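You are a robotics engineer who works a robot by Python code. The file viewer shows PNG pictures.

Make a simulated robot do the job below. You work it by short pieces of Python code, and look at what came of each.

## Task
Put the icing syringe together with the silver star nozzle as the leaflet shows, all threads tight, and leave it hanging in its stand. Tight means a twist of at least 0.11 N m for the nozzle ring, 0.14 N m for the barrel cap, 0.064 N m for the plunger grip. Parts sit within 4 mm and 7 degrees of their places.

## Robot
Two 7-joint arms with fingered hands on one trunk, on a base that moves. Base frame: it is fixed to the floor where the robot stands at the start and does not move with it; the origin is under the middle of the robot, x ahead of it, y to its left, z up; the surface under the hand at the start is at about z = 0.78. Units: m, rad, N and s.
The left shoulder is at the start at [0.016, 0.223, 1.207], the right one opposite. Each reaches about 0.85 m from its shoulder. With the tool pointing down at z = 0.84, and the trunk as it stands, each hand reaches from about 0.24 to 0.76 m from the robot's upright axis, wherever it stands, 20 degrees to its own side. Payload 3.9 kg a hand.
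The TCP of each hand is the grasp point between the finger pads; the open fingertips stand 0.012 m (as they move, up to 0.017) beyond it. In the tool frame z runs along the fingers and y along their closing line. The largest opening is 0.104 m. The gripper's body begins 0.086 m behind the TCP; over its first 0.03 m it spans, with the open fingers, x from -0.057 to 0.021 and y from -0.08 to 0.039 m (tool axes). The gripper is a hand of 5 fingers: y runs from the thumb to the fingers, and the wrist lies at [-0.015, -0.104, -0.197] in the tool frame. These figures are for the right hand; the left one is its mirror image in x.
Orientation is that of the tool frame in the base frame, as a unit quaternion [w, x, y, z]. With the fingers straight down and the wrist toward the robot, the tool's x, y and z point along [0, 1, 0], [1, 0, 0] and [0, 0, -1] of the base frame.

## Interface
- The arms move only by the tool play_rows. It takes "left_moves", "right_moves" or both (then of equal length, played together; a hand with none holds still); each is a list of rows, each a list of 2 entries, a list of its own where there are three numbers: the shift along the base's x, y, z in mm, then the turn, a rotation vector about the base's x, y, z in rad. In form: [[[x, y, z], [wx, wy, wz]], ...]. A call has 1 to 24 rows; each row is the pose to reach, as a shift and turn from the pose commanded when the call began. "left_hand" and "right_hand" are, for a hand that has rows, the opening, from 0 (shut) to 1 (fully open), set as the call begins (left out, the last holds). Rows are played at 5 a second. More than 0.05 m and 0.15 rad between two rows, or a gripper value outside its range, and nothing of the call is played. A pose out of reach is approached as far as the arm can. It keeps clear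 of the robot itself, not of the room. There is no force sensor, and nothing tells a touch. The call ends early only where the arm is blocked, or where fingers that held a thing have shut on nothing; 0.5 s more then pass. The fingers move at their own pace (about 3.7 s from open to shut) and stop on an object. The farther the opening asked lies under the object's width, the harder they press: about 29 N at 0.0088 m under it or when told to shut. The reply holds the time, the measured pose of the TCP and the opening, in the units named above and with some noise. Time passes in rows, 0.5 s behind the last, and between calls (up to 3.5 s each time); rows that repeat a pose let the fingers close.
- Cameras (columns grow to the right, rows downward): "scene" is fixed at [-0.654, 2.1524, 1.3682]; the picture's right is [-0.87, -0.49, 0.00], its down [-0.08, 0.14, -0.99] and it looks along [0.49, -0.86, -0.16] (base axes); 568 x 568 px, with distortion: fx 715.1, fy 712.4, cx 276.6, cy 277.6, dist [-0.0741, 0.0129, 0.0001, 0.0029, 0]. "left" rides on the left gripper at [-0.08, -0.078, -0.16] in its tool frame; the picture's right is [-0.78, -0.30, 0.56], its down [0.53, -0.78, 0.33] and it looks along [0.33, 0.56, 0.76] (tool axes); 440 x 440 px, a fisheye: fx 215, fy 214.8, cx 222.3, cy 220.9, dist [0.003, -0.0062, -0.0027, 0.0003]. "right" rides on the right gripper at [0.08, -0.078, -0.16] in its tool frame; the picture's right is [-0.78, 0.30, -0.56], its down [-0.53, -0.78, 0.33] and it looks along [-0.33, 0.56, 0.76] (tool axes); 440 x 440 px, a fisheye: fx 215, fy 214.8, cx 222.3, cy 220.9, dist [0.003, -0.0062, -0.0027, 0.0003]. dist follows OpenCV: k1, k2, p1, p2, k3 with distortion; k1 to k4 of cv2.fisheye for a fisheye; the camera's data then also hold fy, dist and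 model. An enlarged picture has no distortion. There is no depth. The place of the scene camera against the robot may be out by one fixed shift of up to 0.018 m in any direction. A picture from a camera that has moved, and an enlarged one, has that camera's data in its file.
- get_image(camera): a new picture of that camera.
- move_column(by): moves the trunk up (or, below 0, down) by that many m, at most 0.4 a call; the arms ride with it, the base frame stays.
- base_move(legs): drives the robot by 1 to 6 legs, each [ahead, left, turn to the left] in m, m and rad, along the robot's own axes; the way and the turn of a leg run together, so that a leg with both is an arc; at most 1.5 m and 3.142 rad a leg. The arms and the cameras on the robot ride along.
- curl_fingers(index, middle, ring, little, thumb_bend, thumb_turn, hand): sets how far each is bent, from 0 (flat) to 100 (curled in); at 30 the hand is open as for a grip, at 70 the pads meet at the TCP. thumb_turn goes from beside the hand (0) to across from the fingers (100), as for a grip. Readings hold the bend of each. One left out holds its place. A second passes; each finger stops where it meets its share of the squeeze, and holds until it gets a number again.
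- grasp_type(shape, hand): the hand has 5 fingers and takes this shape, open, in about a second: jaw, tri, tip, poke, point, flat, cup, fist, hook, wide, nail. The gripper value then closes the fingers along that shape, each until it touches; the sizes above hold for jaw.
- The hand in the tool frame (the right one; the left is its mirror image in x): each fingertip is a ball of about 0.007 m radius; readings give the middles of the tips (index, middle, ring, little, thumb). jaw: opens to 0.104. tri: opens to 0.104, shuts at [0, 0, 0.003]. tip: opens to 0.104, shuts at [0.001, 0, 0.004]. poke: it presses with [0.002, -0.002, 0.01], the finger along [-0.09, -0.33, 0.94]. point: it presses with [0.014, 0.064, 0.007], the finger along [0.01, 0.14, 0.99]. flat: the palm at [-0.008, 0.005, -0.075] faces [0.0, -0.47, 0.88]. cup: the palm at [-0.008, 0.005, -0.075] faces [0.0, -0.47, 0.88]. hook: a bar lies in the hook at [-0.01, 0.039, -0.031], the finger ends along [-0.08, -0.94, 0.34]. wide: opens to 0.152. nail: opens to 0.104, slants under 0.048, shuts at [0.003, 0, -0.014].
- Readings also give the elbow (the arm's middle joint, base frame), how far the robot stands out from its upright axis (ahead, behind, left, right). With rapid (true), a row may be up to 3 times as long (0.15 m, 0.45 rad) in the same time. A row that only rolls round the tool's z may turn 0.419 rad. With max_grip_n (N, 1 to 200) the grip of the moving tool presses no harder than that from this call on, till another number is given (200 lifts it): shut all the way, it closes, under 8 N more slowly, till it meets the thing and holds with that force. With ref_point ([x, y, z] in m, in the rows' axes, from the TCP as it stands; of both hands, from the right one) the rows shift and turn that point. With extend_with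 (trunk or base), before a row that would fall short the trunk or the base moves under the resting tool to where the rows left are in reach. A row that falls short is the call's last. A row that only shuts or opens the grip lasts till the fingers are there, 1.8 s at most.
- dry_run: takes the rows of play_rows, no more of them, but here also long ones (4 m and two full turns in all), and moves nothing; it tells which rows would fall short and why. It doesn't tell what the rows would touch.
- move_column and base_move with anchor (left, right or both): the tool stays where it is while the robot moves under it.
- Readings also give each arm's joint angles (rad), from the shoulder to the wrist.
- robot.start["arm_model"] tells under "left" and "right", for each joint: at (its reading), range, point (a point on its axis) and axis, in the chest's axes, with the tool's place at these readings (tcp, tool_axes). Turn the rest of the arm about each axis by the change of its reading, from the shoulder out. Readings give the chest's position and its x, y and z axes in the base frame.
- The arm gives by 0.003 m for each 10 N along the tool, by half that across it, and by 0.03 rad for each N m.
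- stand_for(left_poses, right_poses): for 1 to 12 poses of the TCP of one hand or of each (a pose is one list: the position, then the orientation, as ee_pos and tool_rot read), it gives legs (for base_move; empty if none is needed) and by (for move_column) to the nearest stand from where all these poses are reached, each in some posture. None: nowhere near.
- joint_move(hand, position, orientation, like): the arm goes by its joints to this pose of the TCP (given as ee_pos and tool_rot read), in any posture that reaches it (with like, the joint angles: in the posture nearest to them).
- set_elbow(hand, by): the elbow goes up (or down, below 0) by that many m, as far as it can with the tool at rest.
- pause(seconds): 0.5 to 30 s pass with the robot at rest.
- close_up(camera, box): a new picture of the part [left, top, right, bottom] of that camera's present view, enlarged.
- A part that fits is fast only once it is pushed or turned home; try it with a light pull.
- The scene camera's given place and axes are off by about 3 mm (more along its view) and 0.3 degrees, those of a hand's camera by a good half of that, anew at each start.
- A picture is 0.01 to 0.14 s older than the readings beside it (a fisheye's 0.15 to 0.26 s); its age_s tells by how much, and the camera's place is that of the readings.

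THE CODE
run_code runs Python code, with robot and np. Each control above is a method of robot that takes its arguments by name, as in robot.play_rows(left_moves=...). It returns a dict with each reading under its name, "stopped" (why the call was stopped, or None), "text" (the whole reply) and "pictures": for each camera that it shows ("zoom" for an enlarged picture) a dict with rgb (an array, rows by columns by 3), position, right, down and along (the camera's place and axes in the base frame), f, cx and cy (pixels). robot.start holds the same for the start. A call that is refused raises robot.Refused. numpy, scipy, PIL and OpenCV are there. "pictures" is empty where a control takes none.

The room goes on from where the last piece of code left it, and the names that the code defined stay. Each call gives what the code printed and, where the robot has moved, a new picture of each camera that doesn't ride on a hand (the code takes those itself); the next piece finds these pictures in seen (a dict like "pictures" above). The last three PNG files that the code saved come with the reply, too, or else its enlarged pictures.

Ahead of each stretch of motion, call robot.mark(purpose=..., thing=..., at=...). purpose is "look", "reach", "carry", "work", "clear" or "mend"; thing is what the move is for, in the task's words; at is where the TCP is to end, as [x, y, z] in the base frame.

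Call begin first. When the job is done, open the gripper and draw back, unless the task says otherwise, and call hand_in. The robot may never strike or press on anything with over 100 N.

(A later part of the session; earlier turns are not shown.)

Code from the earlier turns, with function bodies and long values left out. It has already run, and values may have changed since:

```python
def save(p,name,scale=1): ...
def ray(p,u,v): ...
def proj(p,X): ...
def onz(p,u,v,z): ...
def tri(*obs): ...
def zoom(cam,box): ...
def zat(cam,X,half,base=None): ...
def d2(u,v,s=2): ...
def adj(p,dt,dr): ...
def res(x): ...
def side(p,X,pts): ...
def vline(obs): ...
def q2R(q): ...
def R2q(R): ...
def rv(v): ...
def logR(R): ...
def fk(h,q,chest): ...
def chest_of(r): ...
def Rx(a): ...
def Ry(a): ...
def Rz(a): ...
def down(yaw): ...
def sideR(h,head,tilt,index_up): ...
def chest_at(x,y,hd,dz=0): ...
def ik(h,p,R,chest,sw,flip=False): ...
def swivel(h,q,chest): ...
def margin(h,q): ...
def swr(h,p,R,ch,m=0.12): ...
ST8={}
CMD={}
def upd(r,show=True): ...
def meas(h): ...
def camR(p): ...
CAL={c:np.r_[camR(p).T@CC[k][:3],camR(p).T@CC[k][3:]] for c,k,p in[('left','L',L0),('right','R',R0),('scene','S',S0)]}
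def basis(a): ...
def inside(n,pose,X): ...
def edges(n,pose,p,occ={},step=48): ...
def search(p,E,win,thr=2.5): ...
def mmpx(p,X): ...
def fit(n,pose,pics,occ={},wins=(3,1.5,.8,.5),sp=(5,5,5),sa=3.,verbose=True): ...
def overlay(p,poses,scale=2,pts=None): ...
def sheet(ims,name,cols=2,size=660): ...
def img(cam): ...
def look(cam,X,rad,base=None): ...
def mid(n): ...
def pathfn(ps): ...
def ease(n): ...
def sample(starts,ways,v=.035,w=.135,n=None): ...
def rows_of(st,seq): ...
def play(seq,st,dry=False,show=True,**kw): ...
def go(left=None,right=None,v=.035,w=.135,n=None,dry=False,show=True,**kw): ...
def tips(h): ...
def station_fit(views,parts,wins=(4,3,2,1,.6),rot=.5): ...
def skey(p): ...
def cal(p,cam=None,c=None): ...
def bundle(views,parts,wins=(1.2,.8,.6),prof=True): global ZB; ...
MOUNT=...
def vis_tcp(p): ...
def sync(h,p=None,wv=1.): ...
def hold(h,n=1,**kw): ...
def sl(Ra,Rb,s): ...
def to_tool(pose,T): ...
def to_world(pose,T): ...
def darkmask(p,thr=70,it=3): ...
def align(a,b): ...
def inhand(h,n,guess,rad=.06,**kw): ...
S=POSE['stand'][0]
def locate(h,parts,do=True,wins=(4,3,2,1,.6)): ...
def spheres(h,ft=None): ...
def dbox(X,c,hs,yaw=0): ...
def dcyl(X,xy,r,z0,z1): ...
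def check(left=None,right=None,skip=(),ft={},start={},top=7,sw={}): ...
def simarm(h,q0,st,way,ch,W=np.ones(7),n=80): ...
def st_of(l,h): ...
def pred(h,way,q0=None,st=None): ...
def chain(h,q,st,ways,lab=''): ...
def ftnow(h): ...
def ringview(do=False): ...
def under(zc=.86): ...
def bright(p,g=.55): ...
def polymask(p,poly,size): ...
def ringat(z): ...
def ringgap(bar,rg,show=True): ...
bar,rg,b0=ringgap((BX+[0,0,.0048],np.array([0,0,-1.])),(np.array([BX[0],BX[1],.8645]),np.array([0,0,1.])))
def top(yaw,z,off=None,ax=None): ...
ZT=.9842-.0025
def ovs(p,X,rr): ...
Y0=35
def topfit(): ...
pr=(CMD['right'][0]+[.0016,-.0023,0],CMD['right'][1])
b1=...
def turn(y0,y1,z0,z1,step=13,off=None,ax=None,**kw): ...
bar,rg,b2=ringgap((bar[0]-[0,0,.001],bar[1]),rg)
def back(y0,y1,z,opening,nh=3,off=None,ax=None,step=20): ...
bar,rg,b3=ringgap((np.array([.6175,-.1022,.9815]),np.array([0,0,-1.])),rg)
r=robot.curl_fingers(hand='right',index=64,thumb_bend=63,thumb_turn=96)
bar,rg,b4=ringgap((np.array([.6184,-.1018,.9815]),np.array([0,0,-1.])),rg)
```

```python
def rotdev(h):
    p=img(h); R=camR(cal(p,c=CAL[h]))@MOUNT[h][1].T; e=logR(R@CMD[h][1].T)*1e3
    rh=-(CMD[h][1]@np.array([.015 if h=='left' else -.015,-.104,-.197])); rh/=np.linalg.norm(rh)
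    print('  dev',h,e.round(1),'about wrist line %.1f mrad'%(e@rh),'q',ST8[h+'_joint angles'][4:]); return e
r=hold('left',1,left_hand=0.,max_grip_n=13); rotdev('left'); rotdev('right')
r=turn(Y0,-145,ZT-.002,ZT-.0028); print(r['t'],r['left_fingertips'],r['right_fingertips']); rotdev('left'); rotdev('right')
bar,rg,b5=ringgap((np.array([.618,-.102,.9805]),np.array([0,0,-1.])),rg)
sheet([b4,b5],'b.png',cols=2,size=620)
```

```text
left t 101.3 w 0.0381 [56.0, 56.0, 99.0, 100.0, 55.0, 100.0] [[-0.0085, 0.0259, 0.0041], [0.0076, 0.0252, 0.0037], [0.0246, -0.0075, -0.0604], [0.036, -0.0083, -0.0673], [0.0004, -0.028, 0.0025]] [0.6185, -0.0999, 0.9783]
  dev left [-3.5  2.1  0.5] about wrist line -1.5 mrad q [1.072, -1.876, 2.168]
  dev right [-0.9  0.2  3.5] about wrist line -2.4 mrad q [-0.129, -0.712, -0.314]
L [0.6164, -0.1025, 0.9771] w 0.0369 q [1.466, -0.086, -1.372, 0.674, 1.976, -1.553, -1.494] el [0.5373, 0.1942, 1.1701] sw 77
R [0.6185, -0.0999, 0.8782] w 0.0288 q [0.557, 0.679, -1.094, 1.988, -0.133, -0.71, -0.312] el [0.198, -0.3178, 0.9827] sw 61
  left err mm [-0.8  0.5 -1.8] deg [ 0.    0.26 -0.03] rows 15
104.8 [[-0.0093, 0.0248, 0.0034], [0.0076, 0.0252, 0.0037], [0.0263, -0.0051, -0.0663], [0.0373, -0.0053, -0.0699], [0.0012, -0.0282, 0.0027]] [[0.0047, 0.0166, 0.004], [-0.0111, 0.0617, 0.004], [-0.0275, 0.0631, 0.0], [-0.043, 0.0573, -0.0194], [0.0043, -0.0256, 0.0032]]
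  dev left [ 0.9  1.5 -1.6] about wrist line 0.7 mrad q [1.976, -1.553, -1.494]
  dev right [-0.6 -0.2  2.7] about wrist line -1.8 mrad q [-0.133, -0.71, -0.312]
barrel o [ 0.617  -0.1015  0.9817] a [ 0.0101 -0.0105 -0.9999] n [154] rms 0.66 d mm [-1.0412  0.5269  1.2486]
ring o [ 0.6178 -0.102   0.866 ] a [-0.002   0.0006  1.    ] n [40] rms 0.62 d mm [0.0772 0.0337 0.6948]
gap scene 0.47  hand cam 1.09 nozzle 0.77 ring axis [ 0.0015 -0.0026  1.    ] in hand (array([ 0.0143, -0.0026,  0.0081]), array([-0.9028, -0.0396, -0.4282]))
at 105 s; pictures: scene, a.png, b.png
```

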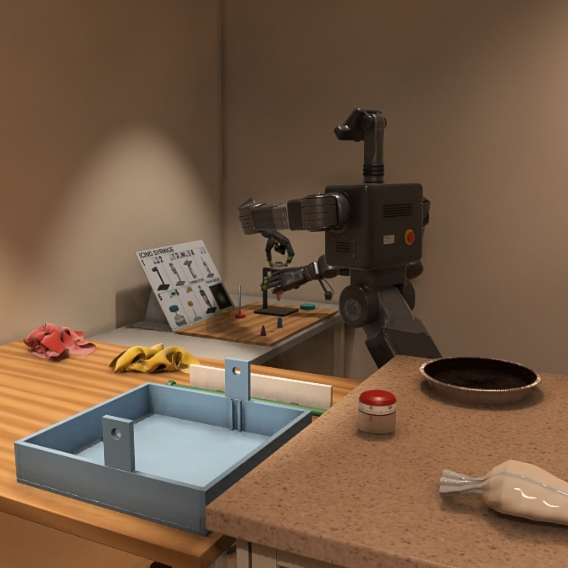

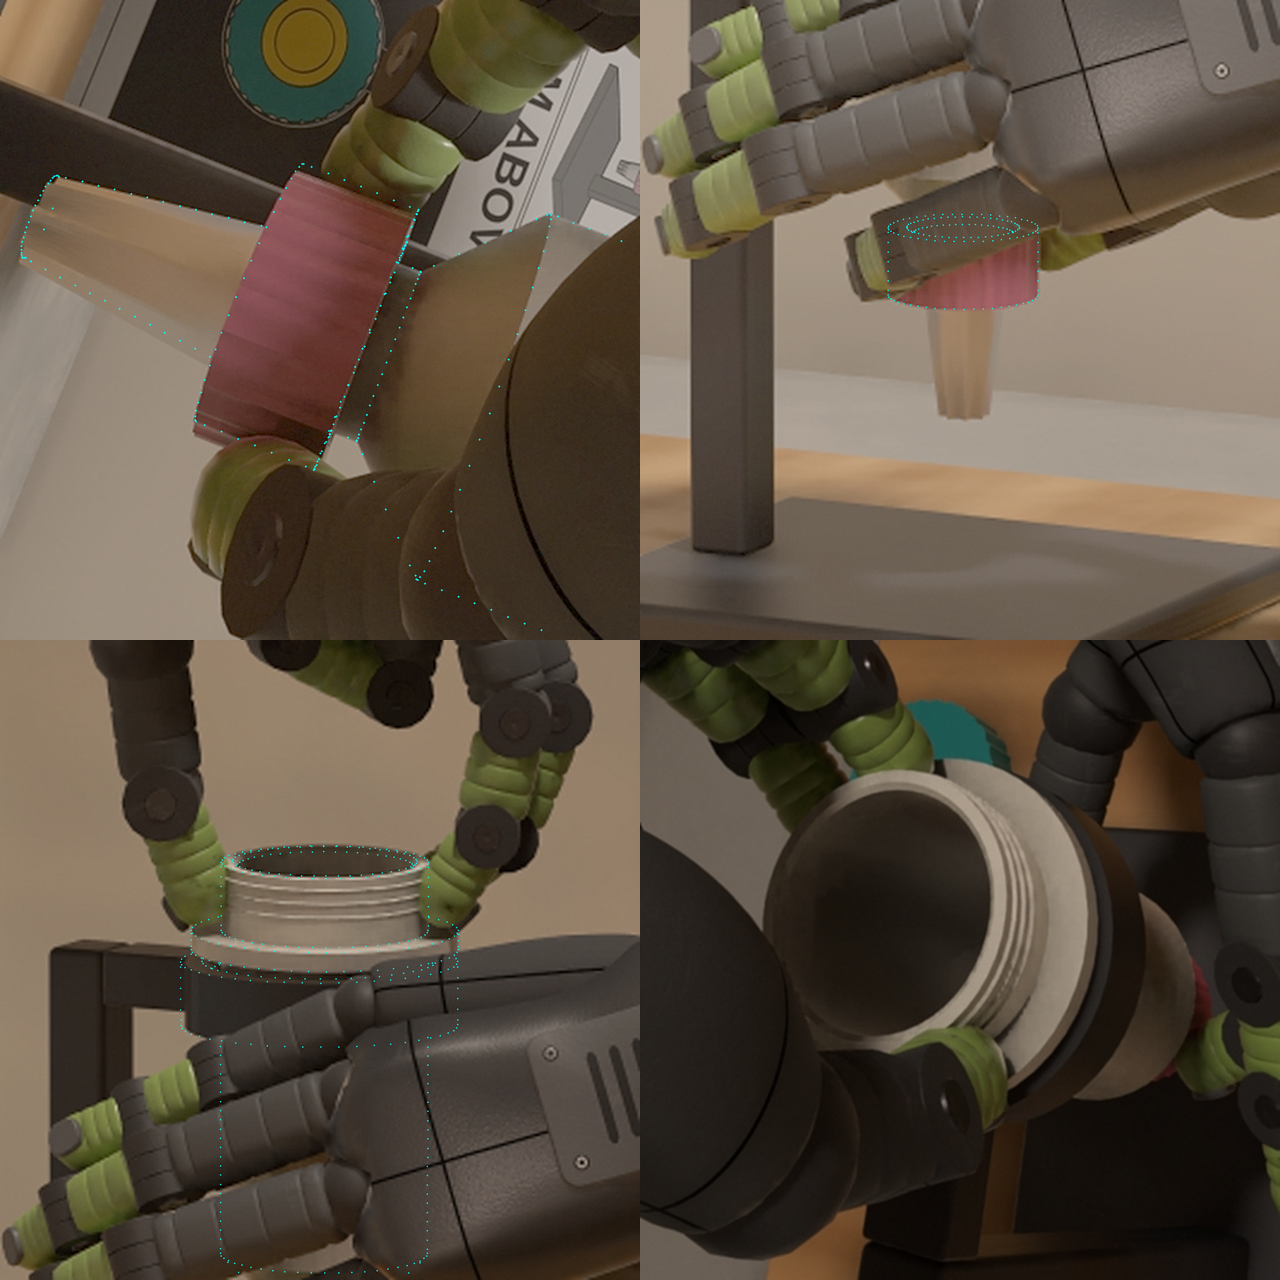

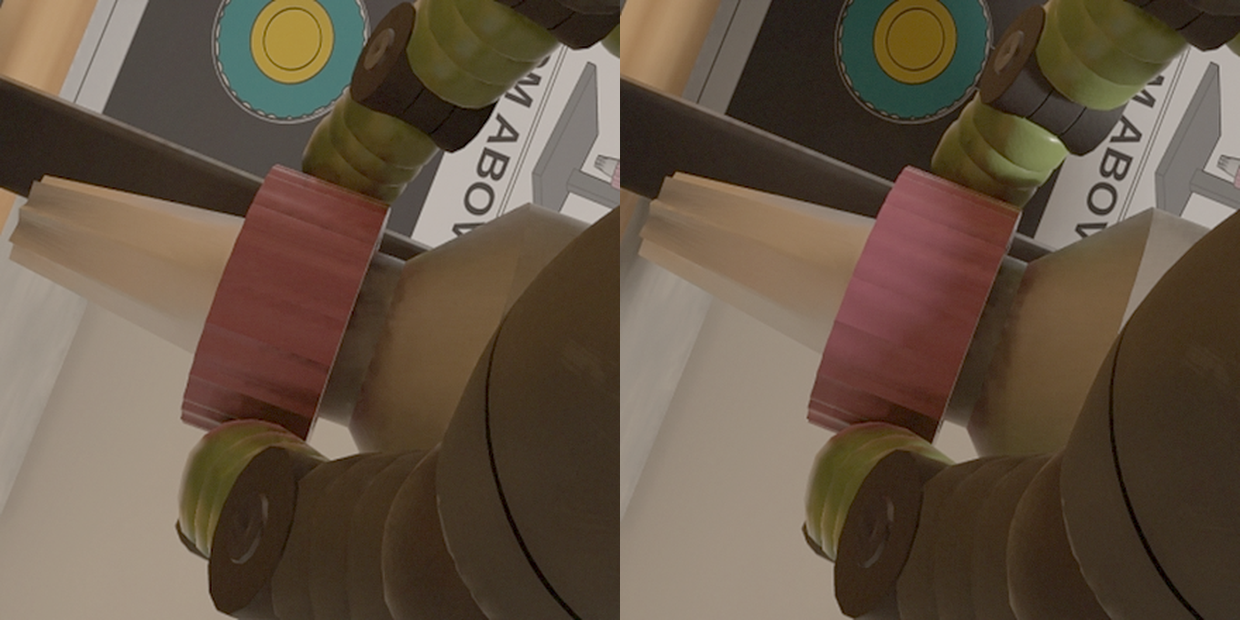

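```python
r=back(-145,Y0,ZT-.0022,.53)
r=hold('left',1,left_hand=0.,max_grip_n=13); rotdev('left'); rotdev('right')
r=turn(Y0,-145,ZT-.0022,ZT-.003,step=11); print(r['t'],r['left_fingertips'],r['right_fingertips']); rotdev('left'); rotdev('right')
rR=(np.array([.0143,-.003,.0081]),np.array([-.9028,-.0396,-.4282]))
bar,rg,b6=ringgap((np.array([.6175,-.102,.981]),np.array([0,0,-1.])),rg)
sheet([b5,b6],'b.png',cols=2,size=620)
```

```text
left t 110.5 w 0.0365 [56.0, 56.0, 98.0, 99.0, 55.0, 100.0] [[-0.0088, 0.0246, 0.0038], [0.0081, 0.0242, 0.0038], [0.0253, -0.0068, -0.0599], [0.0358, -0.007, -0.066], [0.0005, -0.0281, 0.003]] [0.6186, -0.1009, 0.9785]
  dev left [-2.5  2.3 -3.5] about wrist line 2.5 mrad q [1.002, -1.913, 2.145]
  dev right [-0.7  0.3  3.6] about wrist line -2.2 mrad q [-0.129, -0.712, -0.314]
L [0.6164, -0.1043, 0.9776] w 0.0367 q [1.48, -0.082, -1.412, 0.681, 2.011, -1.534, -1.494] el [0.5387, 0.1987, 1.1739] sw 79
R [0.6184, -0.0998, 0.8783] w 0.0287 q [0.557, 0.679, -1.096, 1.988, -0.131, -0.71, -0.312] el [0.1945, -0.3178, 0.9839] sw 61
  left err mm [-0.8 -1.3 -1.1] deg [ 0.1  -0.05  0.13] rows 18
114.7 [[-0.0094, 0.0239, 0.0039], [0.0077, 0.024, 0.0041], [0.0249, -0.005, -0.0664], [0.0363, -0.0046, -0.0699], [0.0005, -0.0281, 0.003]] [[0.0047, 0.0168, 0.0053], [-0.0111, 0.0617, 0.004], [-0.0275, 0.0631, 0.0], [-0.043, 0.0573, -0.0194], [0.004, -0.0259, 0.0042]]
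  dev left [-0.1 -3.6  1.5] about wrist line -0.5 mrad q [2.011, -1.534, -1.494]
  dev right [-0.3  0.2  2.9] about wrist line -1.6 mrad q [-0.131, -0.71, -0.312]
barrel o [ 0.6167 -0.1016  0.9801] a [ 0.0092 -0.0066 -0.9999] n [146] rms 0.66 d mm [-0.8099  0.357  -0.8586]
ring o [ 0.6178 -0.102   0.8653] a [-0.003  0.001  1.   ] n [45] rms 0.62 d mm [ 0.0082 -0.0017 -0.7127]
gap scene -0.43  hand cam 0.12 nozzle -0.34 ring axis [ 0.006  -0.0003  1.    ] in hand (array([ 0.0148, -0.0035,  0.0085]), array([-0.904 , -0.0354, -0.426 ]))
at 115 s; pictures: scene, a.png, b.png
```

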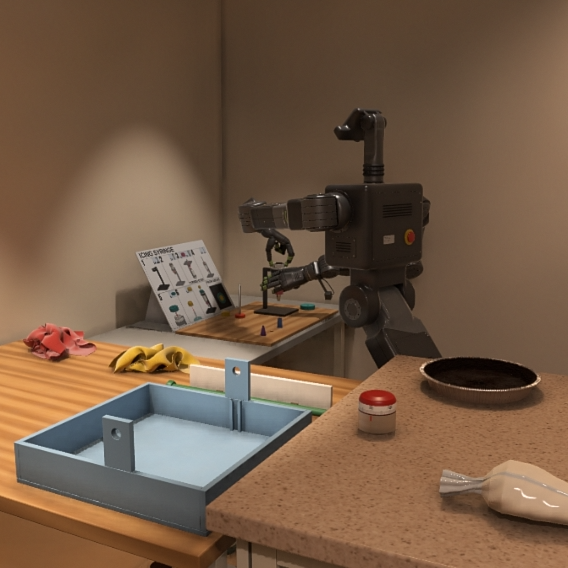

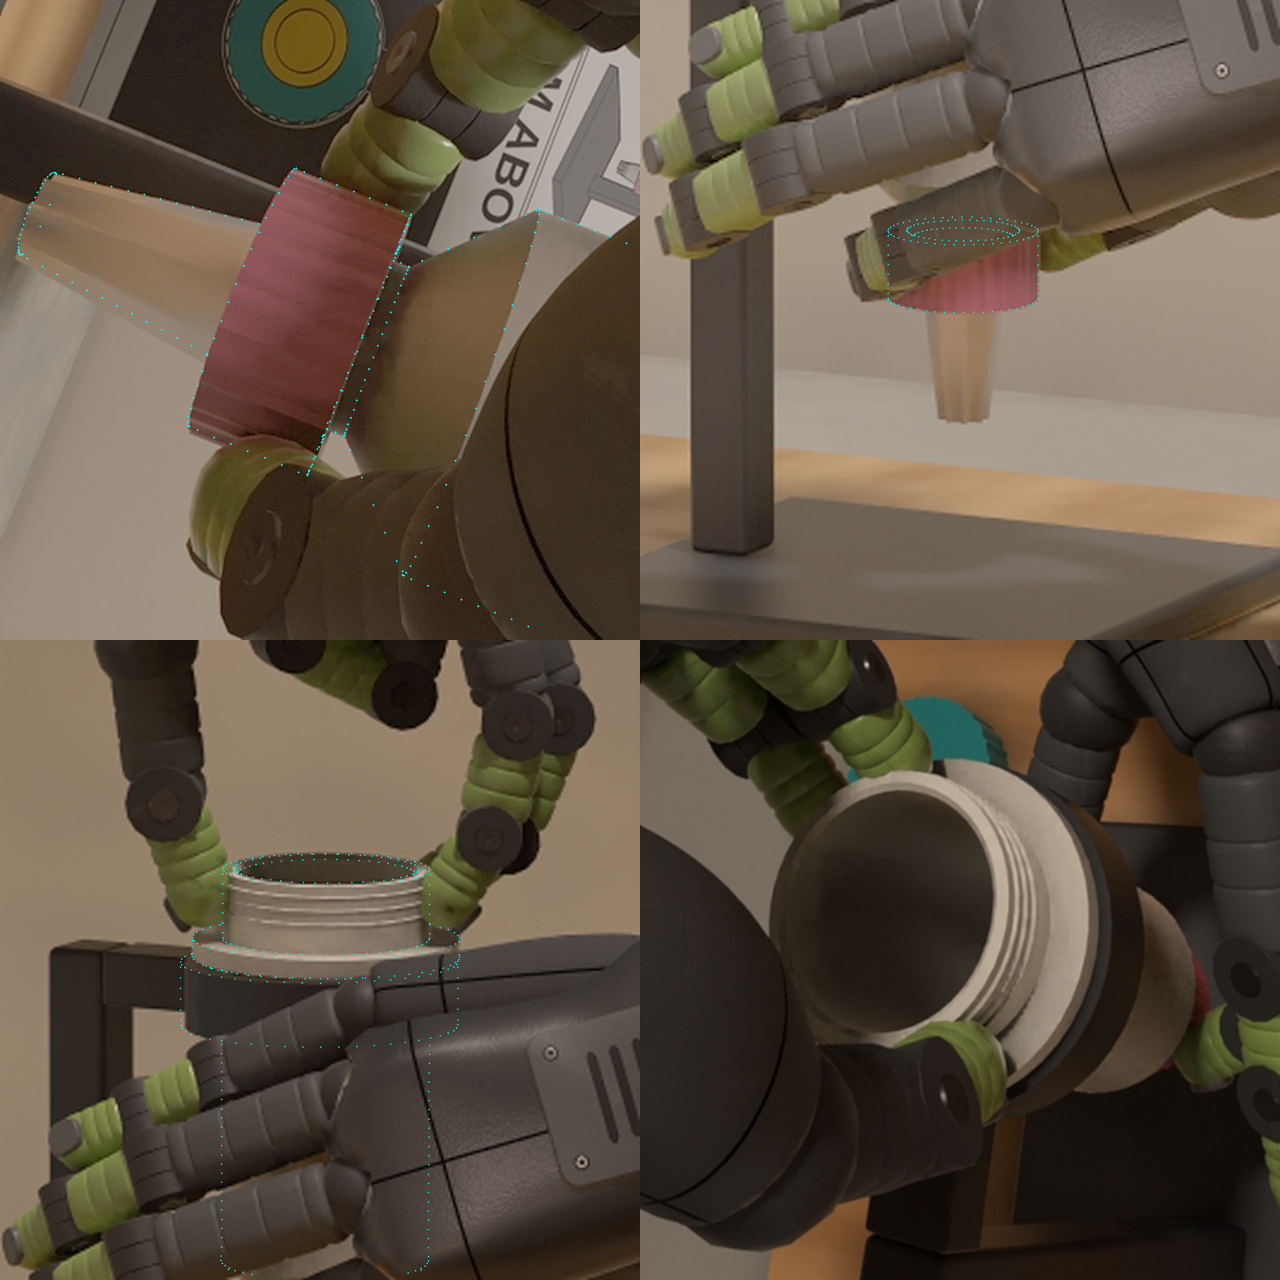

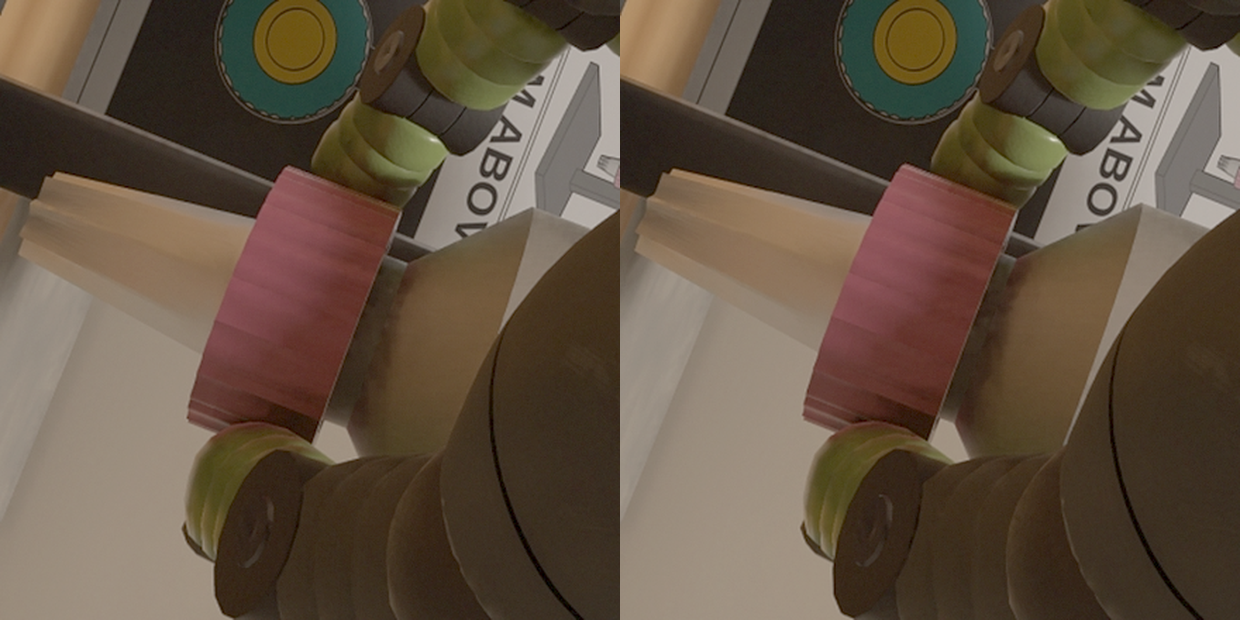

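```python
zt=ZT-.003
r=back(-145,-10,zt,.53)
r=hold('left',1,left_hand=0.,max_grip_n=14); e0=rotdev('left'); f0=rotdev('right')
def snapR(): return bright(look('right',[S[0],S[1],.872],.03))
def snapL(): return look('left',[S[0],S[1],.975],.045)
sA=[snapR()]; lA=[snapL()]
r=turn(-10,-45,zt,zt-.0001,step=8); print(r['t'],r['left_fingertips'],r['right_fingertips']); rotdev('left'); rotdev('right')
sA.append(snapR()); lA.append(snapL())
bar,rg,b7=ringgap((np.array([.618,-.102,.980]),np.array([0,0,-1.])),rg,show=False)
sheet(sA+lA,'a.png',cols=2,size=660)
```

```text
left t 119.8 w 0.0352 [56.0, 56.0, 98.0, 99.0, 55.0, 100.0] [[-0.0086, 0.0235, 0.0044], [0.0093, 0.0255, 0.0037], [0.0247, -0.0075, -0.0606], [0.0358, -0.009, -0.0664], [-0.001, -0.0288, 0.0025]] [0.6183, -0.1033, 0.9784]
  dev left [-1.2  3.7 -2.7] about wrist line 1.3 mrad q [0.894, -1.532, 1.611]
  dev right [-1.1  0.2  3.6] about wrist line -2.6 mrad q [-0.127, -0.712, -0.314]
L [0.619, -0.1038, 0.9768] w 0.0351 q [1.559, 0.197, -1.627, 1.581, 0.993, -1.134, 1.033] el [0.5656, 0.2804, 1.1955] sw 92
R [0.6187, -0.1008, 0.8802] w 0.0287 q [0.557, 0.679, -1.094, 1.986, -0.131, -0.712, -0.312] el [0.1988, -0.3191, 0.9858] sw 61
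  left err mm [-0.8 -1.  -1.8] deg [ 0.3  -0.12  0.03] rows 6
121.6 [[-0.0086, 0.0235, 0.0044], [0.0075, 0.0246, 0.0039], [0.0247, -0.0044, -0.0651], [0.0365, -0.0062, -0.0711], [-0.0022, -0.0284, 0.0023]] [[0.0051, 0.0178, 0.0056], [-0.0111, 0.0617, 0.004], [-0.0275, 0.0631, 0.0], [-0.043, 0.0573, -0.0194], [0.0039, -0.0263, 0.0037]]
  dev left [ 6.1 -0.7  5.8] about wrist line -3.1 mrad q [0.993, -1.134, 1.033]
  dev right [0.2 0.9 0.7] about wrist line -0.1 mrad q [-0.131, -0.712, -0.312]
barrel o [ 0.6186 -0.101   0.9809] a [-0.0057 -0.0128 -0.9999] n [146] rms 0.63 d mm [0.6419 1.0123 0.9197]
ring o [ 0.6174 -0.1023  0.8662] a [-0.0024  0.0022  1.    ] n [43] rms 0.65 d mm [-0.4471 -0.2572  0.9365]
gap scene -0.58  hand cam -0.17 nozzle -0.12 ring axis [0.0048 0.0199 0.9998] in hand (array([ 0.0143, -0.0031,  0.008 ]), array([-0.8997, -0.0178, -0.4362]))
at 122 s; pictures: scene, a.png
```

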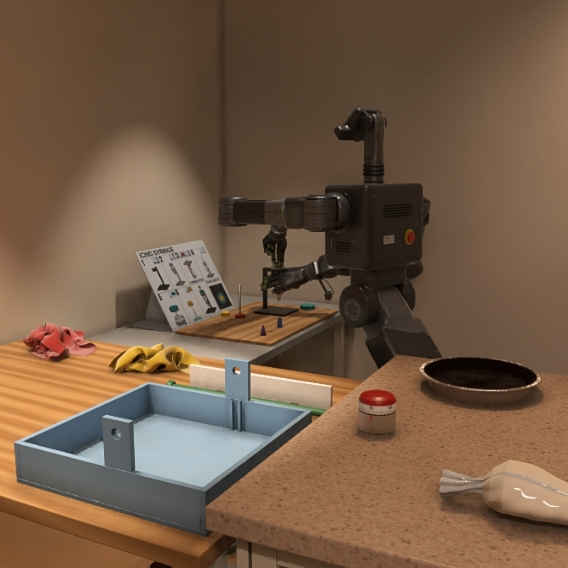

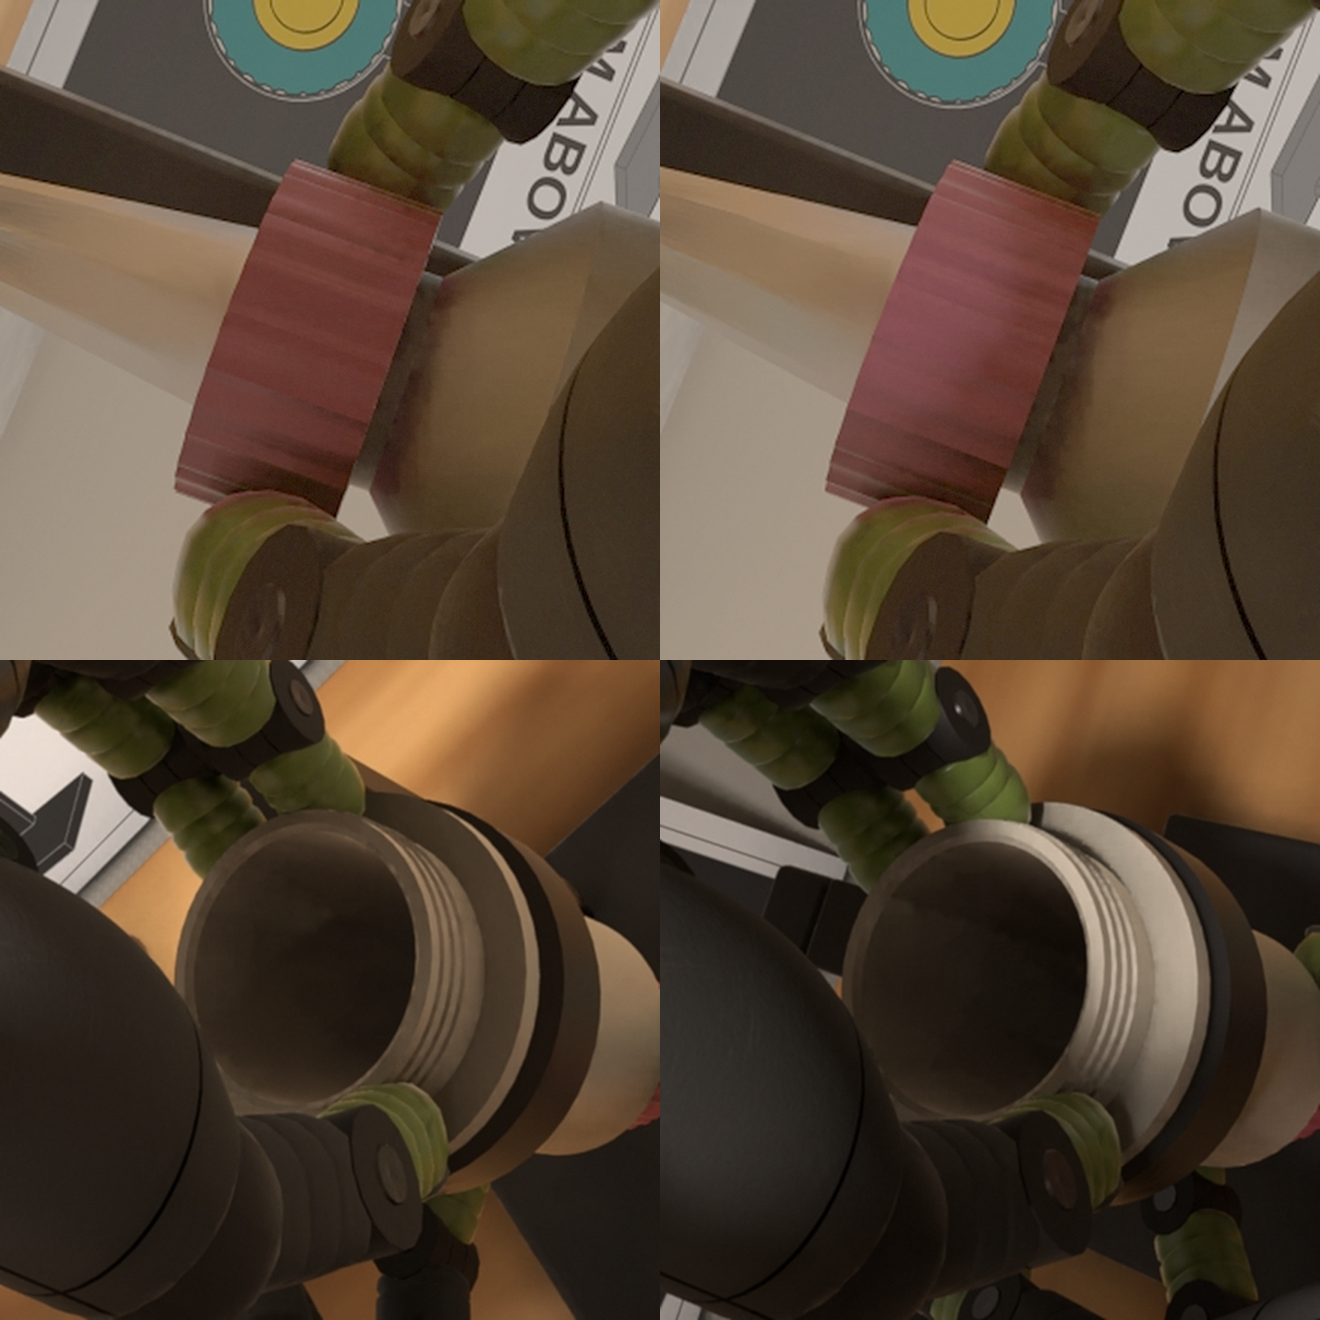

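```python
r=turn(-45,-70,zt-.0001,zt-.0002,step=7); print(r['t'],r['left_fingertips'],r['right_fingertips']); rotdev('left'); rotdev('right')
sA.append(snapR()); lA.append(snapL())
bar,rg,b8=ringgap((np.array([.618,-.102,.980]),np.array([0,0,-1.])),rg,show=False)
sheet(sA[-2:]+lA[-2:],'a.png',cols=2,size=660); sheet([b7,b8],'b.png')
```

```text
L [0.6185, -0.1028, 0.977] w 0.0355 q [1.536, 0.251, -1.595, 1.506, 1.278, -0.93, 0.412] el [0.5694, 0.3015, 1.1909] sw 90
R [0.6186, -0.1006, 0.8802] w 0.0288 q [0.555, 0.679, -1.096, 1.984, -0.133, -0.709, -0.312] el [0.1988, -0.3191, 0.9858] sw 61
  left err mm [-0.8  0.5 -1.5] deg [0.45 0.08 0.15] rows 5
122.9 [[-0.0086, 0.0235, 0.0044], [0.0075, 0.0246, 0.0039], [0.0247, -0.0044, -0.0651], [0.0365, -0.0062, -0.0711], [-0.0001, -0.0284, 0.0028]] [[0.0052, 0.0172, 0.0049], [-0.0111, 0.0617, 0.004], [-0.0275, 0.0631, 0.0], [-0.043, 0.0573, -0.0194], [0.0026, -0.0268, 0.0047]]
  dev left [9.6 0.5 3. ] about wrist line -2.0 mrad q [1.278, -0.93, 0.412]
  dev right [0.4 0.9 1.9] about wrist line -0.5 mrad q [-0.133, -0.709, -0.312]
barrel o [ 0.619  -0.1015  0.9802] a [-0.0049 -0.0021 -1.    ] n [123] rms 0.76 d mm [1.0147 0.5324 0.2489]
ring o [ 0.6172 -0.1024  0.8662] a [-0.0024  0.0024  1.    ] n [40] rms 0.60 d mm [-0.2347 -0.1326 -0.0151]
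gap scene -1.25  hand cam -2.28 nozzle -0.99 ring axis [0.0011 0.0145 0.9999] in hand (array([ 0.0139, -0.0032,  0.0079]), array([-0.8991, -0.024 , -0.437 ]))
at 123 s; pictures: scene, a.png, b.png
```

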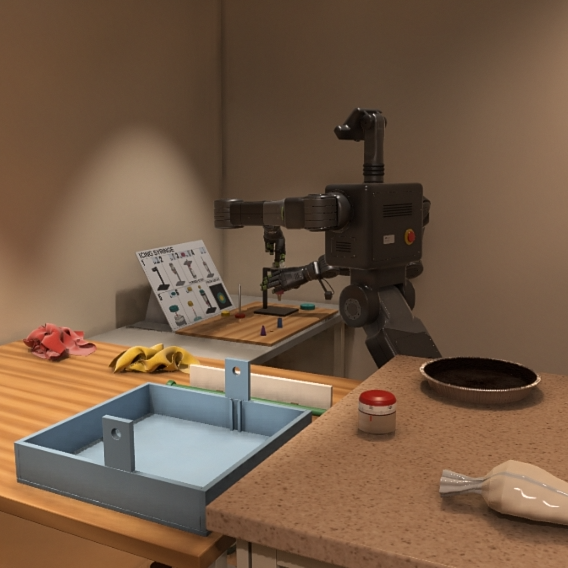

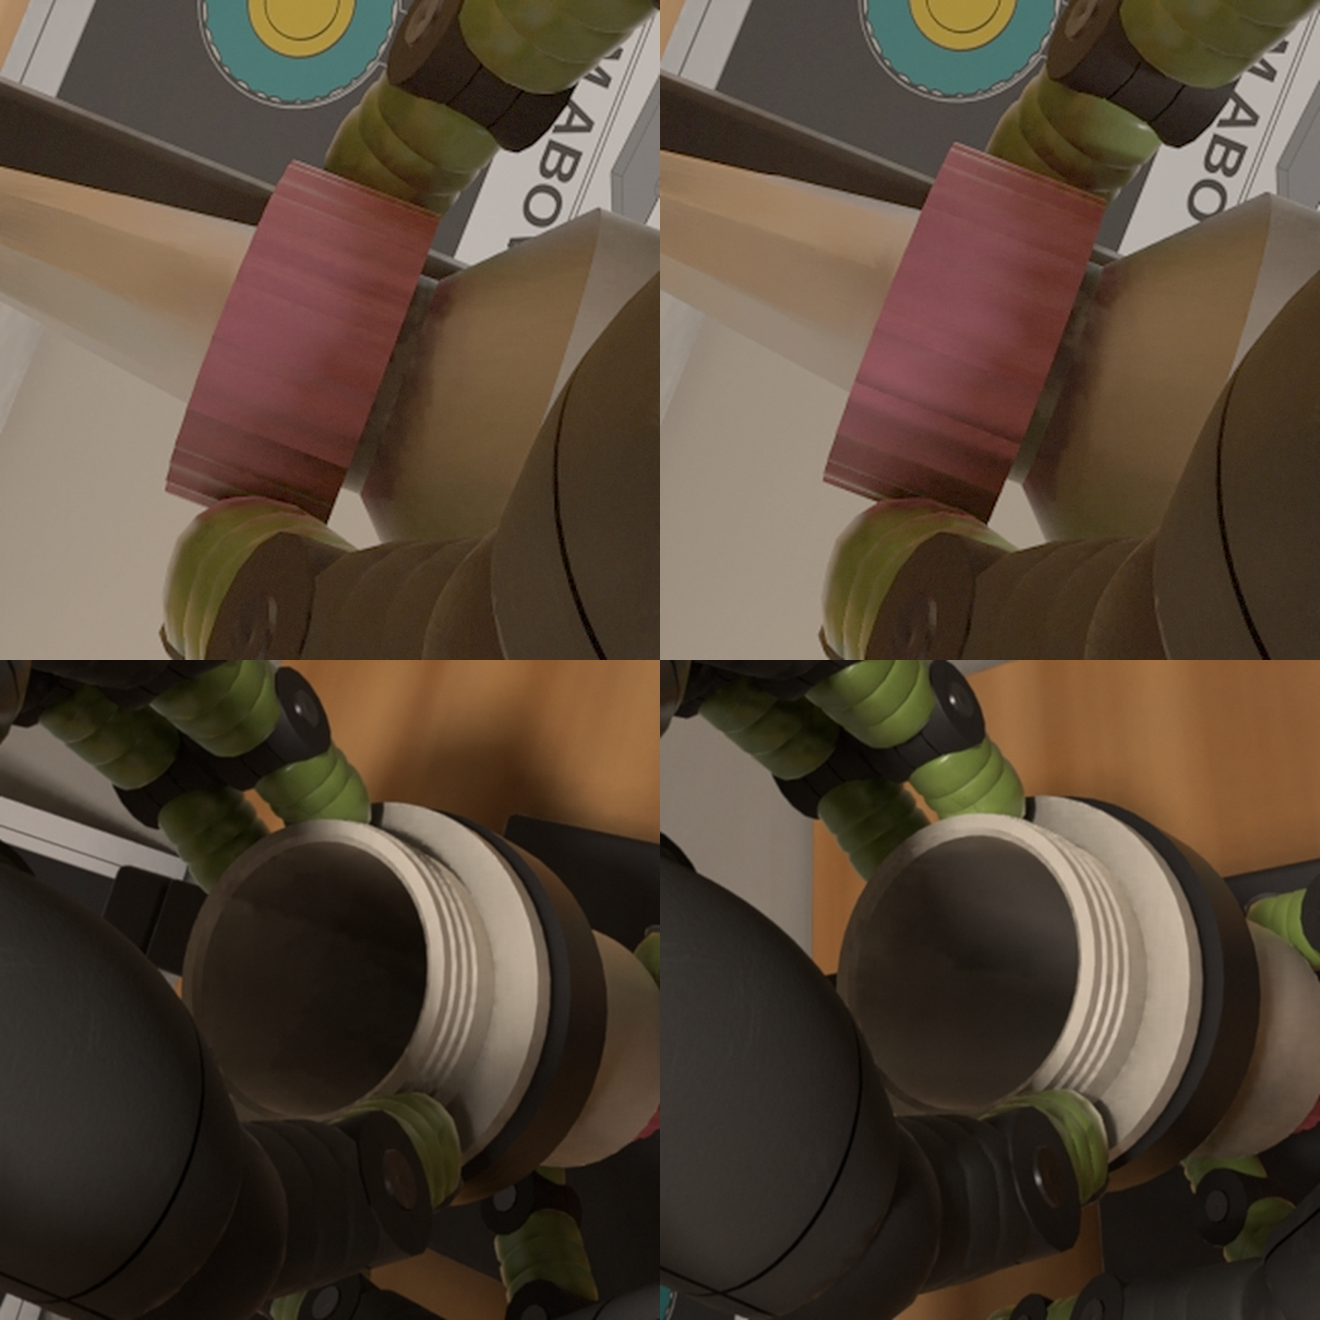

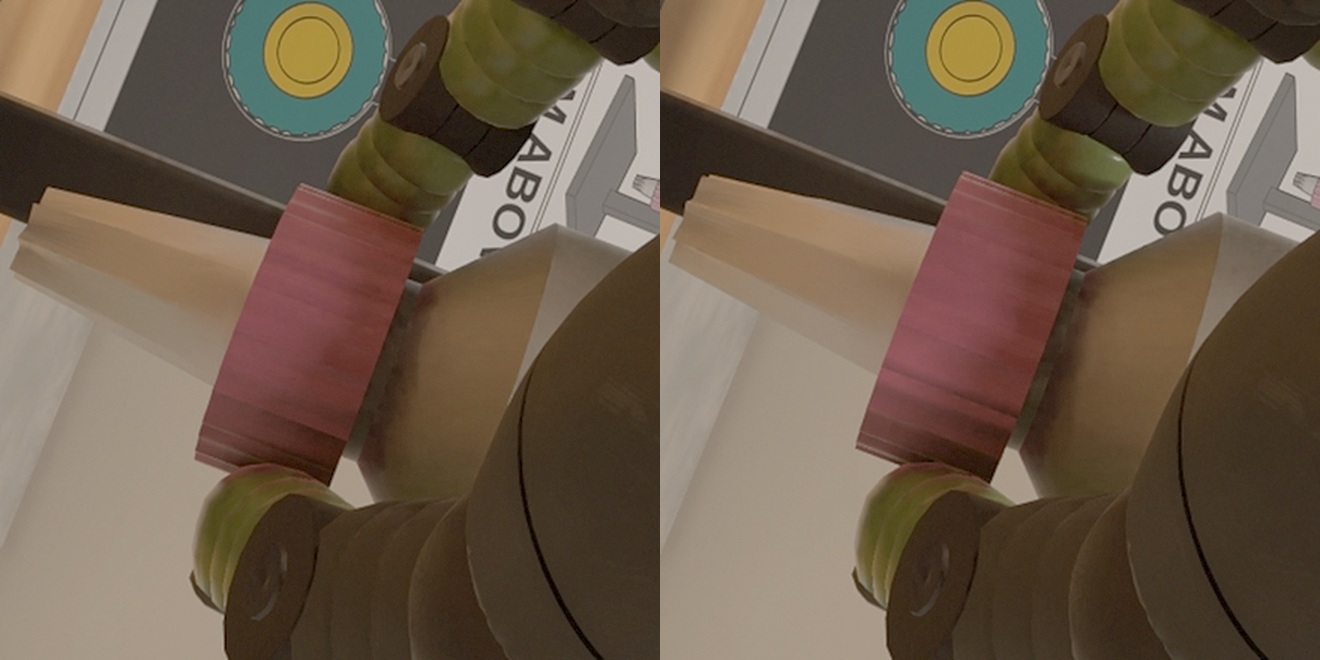

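```python
r=hold('right',1,max_grip_n=26)
r=robot.curl_fingers(hand='right',index=66,thumb_bend=66,thumb_turn=96); upd(r,False); print(r['t'],r['right_bend'],r['right_fingertips'],r['right_grip_width'])
rotdev('left'); rotdev('right'); sA.append(snapR()); lA.append(snapL())
sheet(sA[-2:]+[bright(look('scene',[S[0],S[1],.9],.1))],'a.png',cols=3,size=560)
```

```text
right t 123.6 w 0.0277 [65.0, 28.0, 28.0, 30.0, 47.0, 96.0] [[0.0084, 0.014, 0.0037], [-0.0111, 0.0617, 0.004], [-0.0275, 0.0631, 0.0], [-0.043, 0.0573, -0.0194], [0.0072, -0.0283, 0.0042]] [0.619, -0.0998, 0.882]
124.6 [64.0, 28.0, 28.0, 30.0, 45.0, 98.0] [[0.0067, 0.0144, 0.0053], [-0.0111, 0.0617, 0.004], [-0.0275, 0.0631, 0.0], [-0.043, 0.0573, -0.0194], [0.0041, -0.0292, 0.0038]] 0.0276
  dev left [5.8 1.3 3.8] about wrist line -3.4 mrad q [1.274, -0.927, 0.417]
  dev right [0.9 1.  1.5] about wrist line 0.2 mrad q [-0.133, -0.71, -0.311]
at 125 s; pictures: scene, a.png
```

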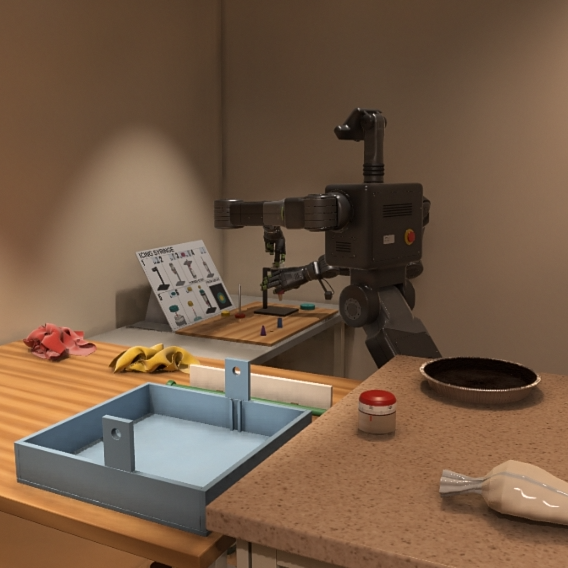

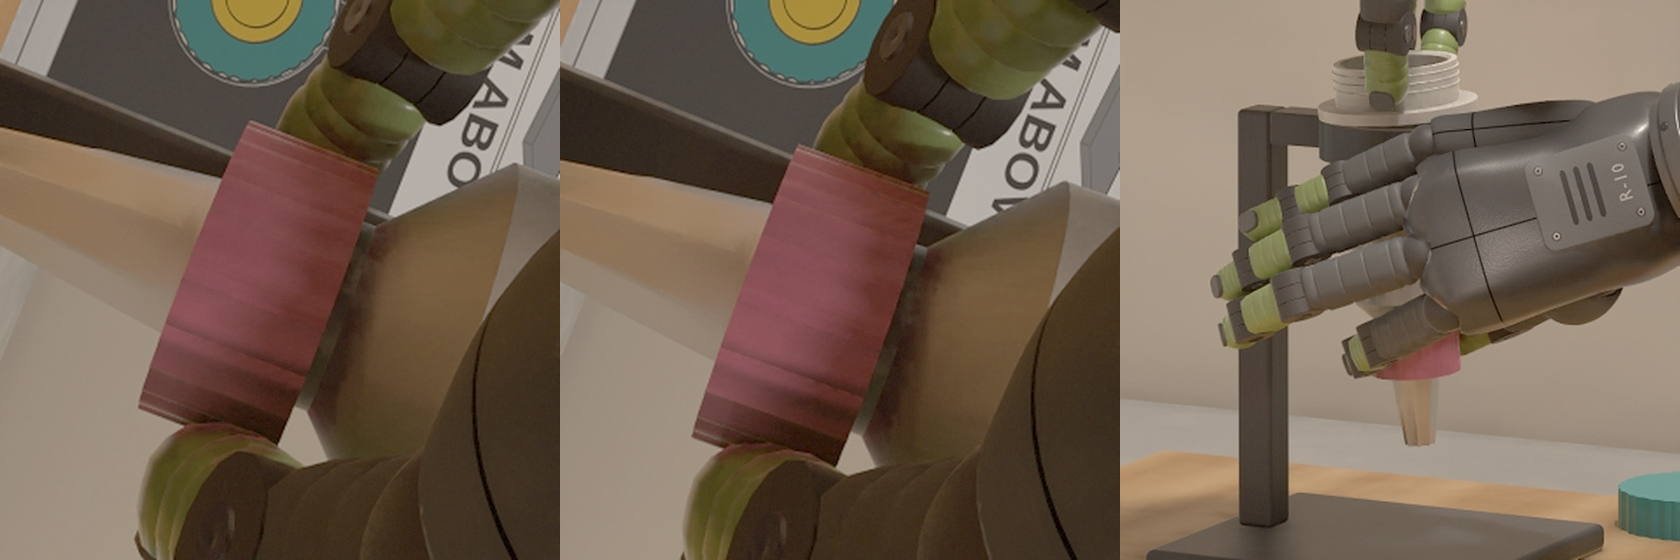

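```python
r=robot.curl_fingers(hand='right',thumb_bend=66); upd(r,False); print(r['t'],r['right_bend'],r['right_fingertips'],r['right_grip_width'])
rotdev('left'); rotdev('right'); sA.append(snapR()); lA.append(snapL())
sheet(sA[-2:]+[bright(look('scene',[S[0],S[1],.9],.1))],'a.png',cols=3,size=560)
```

```text
125.5 [66.0, 28.0, 28.0, 30.0, 48.0, 97.0] [[0.0061, 0.0125, 0.0035], [-0.0111, 0.0617, 0.004], [-0.0275, 0.0631, 0.0], [-0.043, 0.0573, -0.0194], [0.0048, -0.03, 0.0029]] 0.0277
  dev left [6.2 1.6 3.4] about wrist line -3.1 mrad q [1.276, -0.929, 0.415]
  dev right [-1.9  0.   2.1] about wrist line -2.6 mrad q [-0.131, -0.71, -0.312]
at 126 s; pictures: scene, a.png
```

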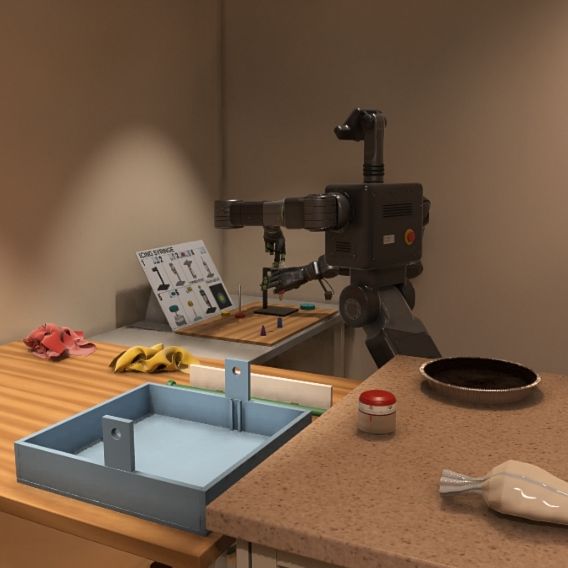

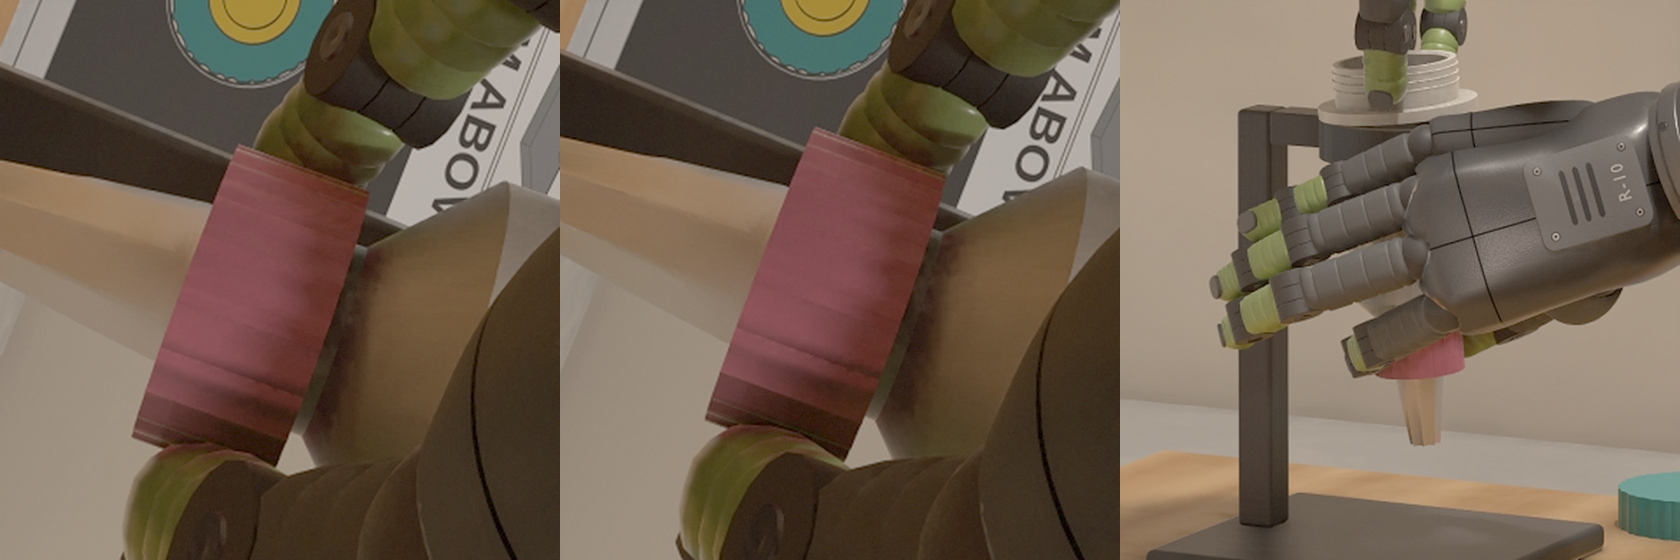

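```python
r=turn(-70,-95,zt-.0002,zt-.0003,step=7); print(r['t'],r['left_fingertips'],r['right_fingertips'],r['right_grip_width']); rotdev('left'); rotdev('right')
sA.append(snapR()); lA.append(snapL())
pL_=img('left')
sheet(sA[-2:]+[pL_,lA[-1]],'a.png',cols=2,size=660)
```

```text
L [0.6183, -0.1028, 0.9773] w 0.0356 q [1.466, 0.227, -1.48, 1.33, 1.635, -0.983, -0.33] el [0.565, 0.2941, 1.1675] sw 84
R [0.6183, -0.0999, 0.879] w 0.0258 q [0.557, 0.679, -1.094, 1.983, -0.133, -0.707, -0.312] el [0.198, -0.3183, 0.9851] sw 61
  left err mm [-0.3  0.7 -1.1] deg [ 0.    0.11 -0.04] rows 5
127.4 [[-0.0086, 0.0235, 0.0044], [0.0087, 0.0251, 0.0042], [0.0247, -0.0044, -0.0651], [0.0365, -0.0062, -0.0711], [-0.0004, -0.0277, 0.0034]] [[0.0057, 0.0126, 0.0045], [-0.0111, 0.0617, 0.004], [-0.0275, 0.0631, 0.0], [-0.043, 0.0573, -0.0194], [0.0035, -0.0268, 0.0029]] 0.0258
  dev left [ 2.3  2.2 -0.5] about wrist line -0.8 mrad q [1.635, -0.983, -0.33]
  dev right [-0.6 -1.7  4. ] about wrist line -2.4 mrad q [-0.133, -0.707, -0.312]
at 127 s; pictures: scene, a.png
```

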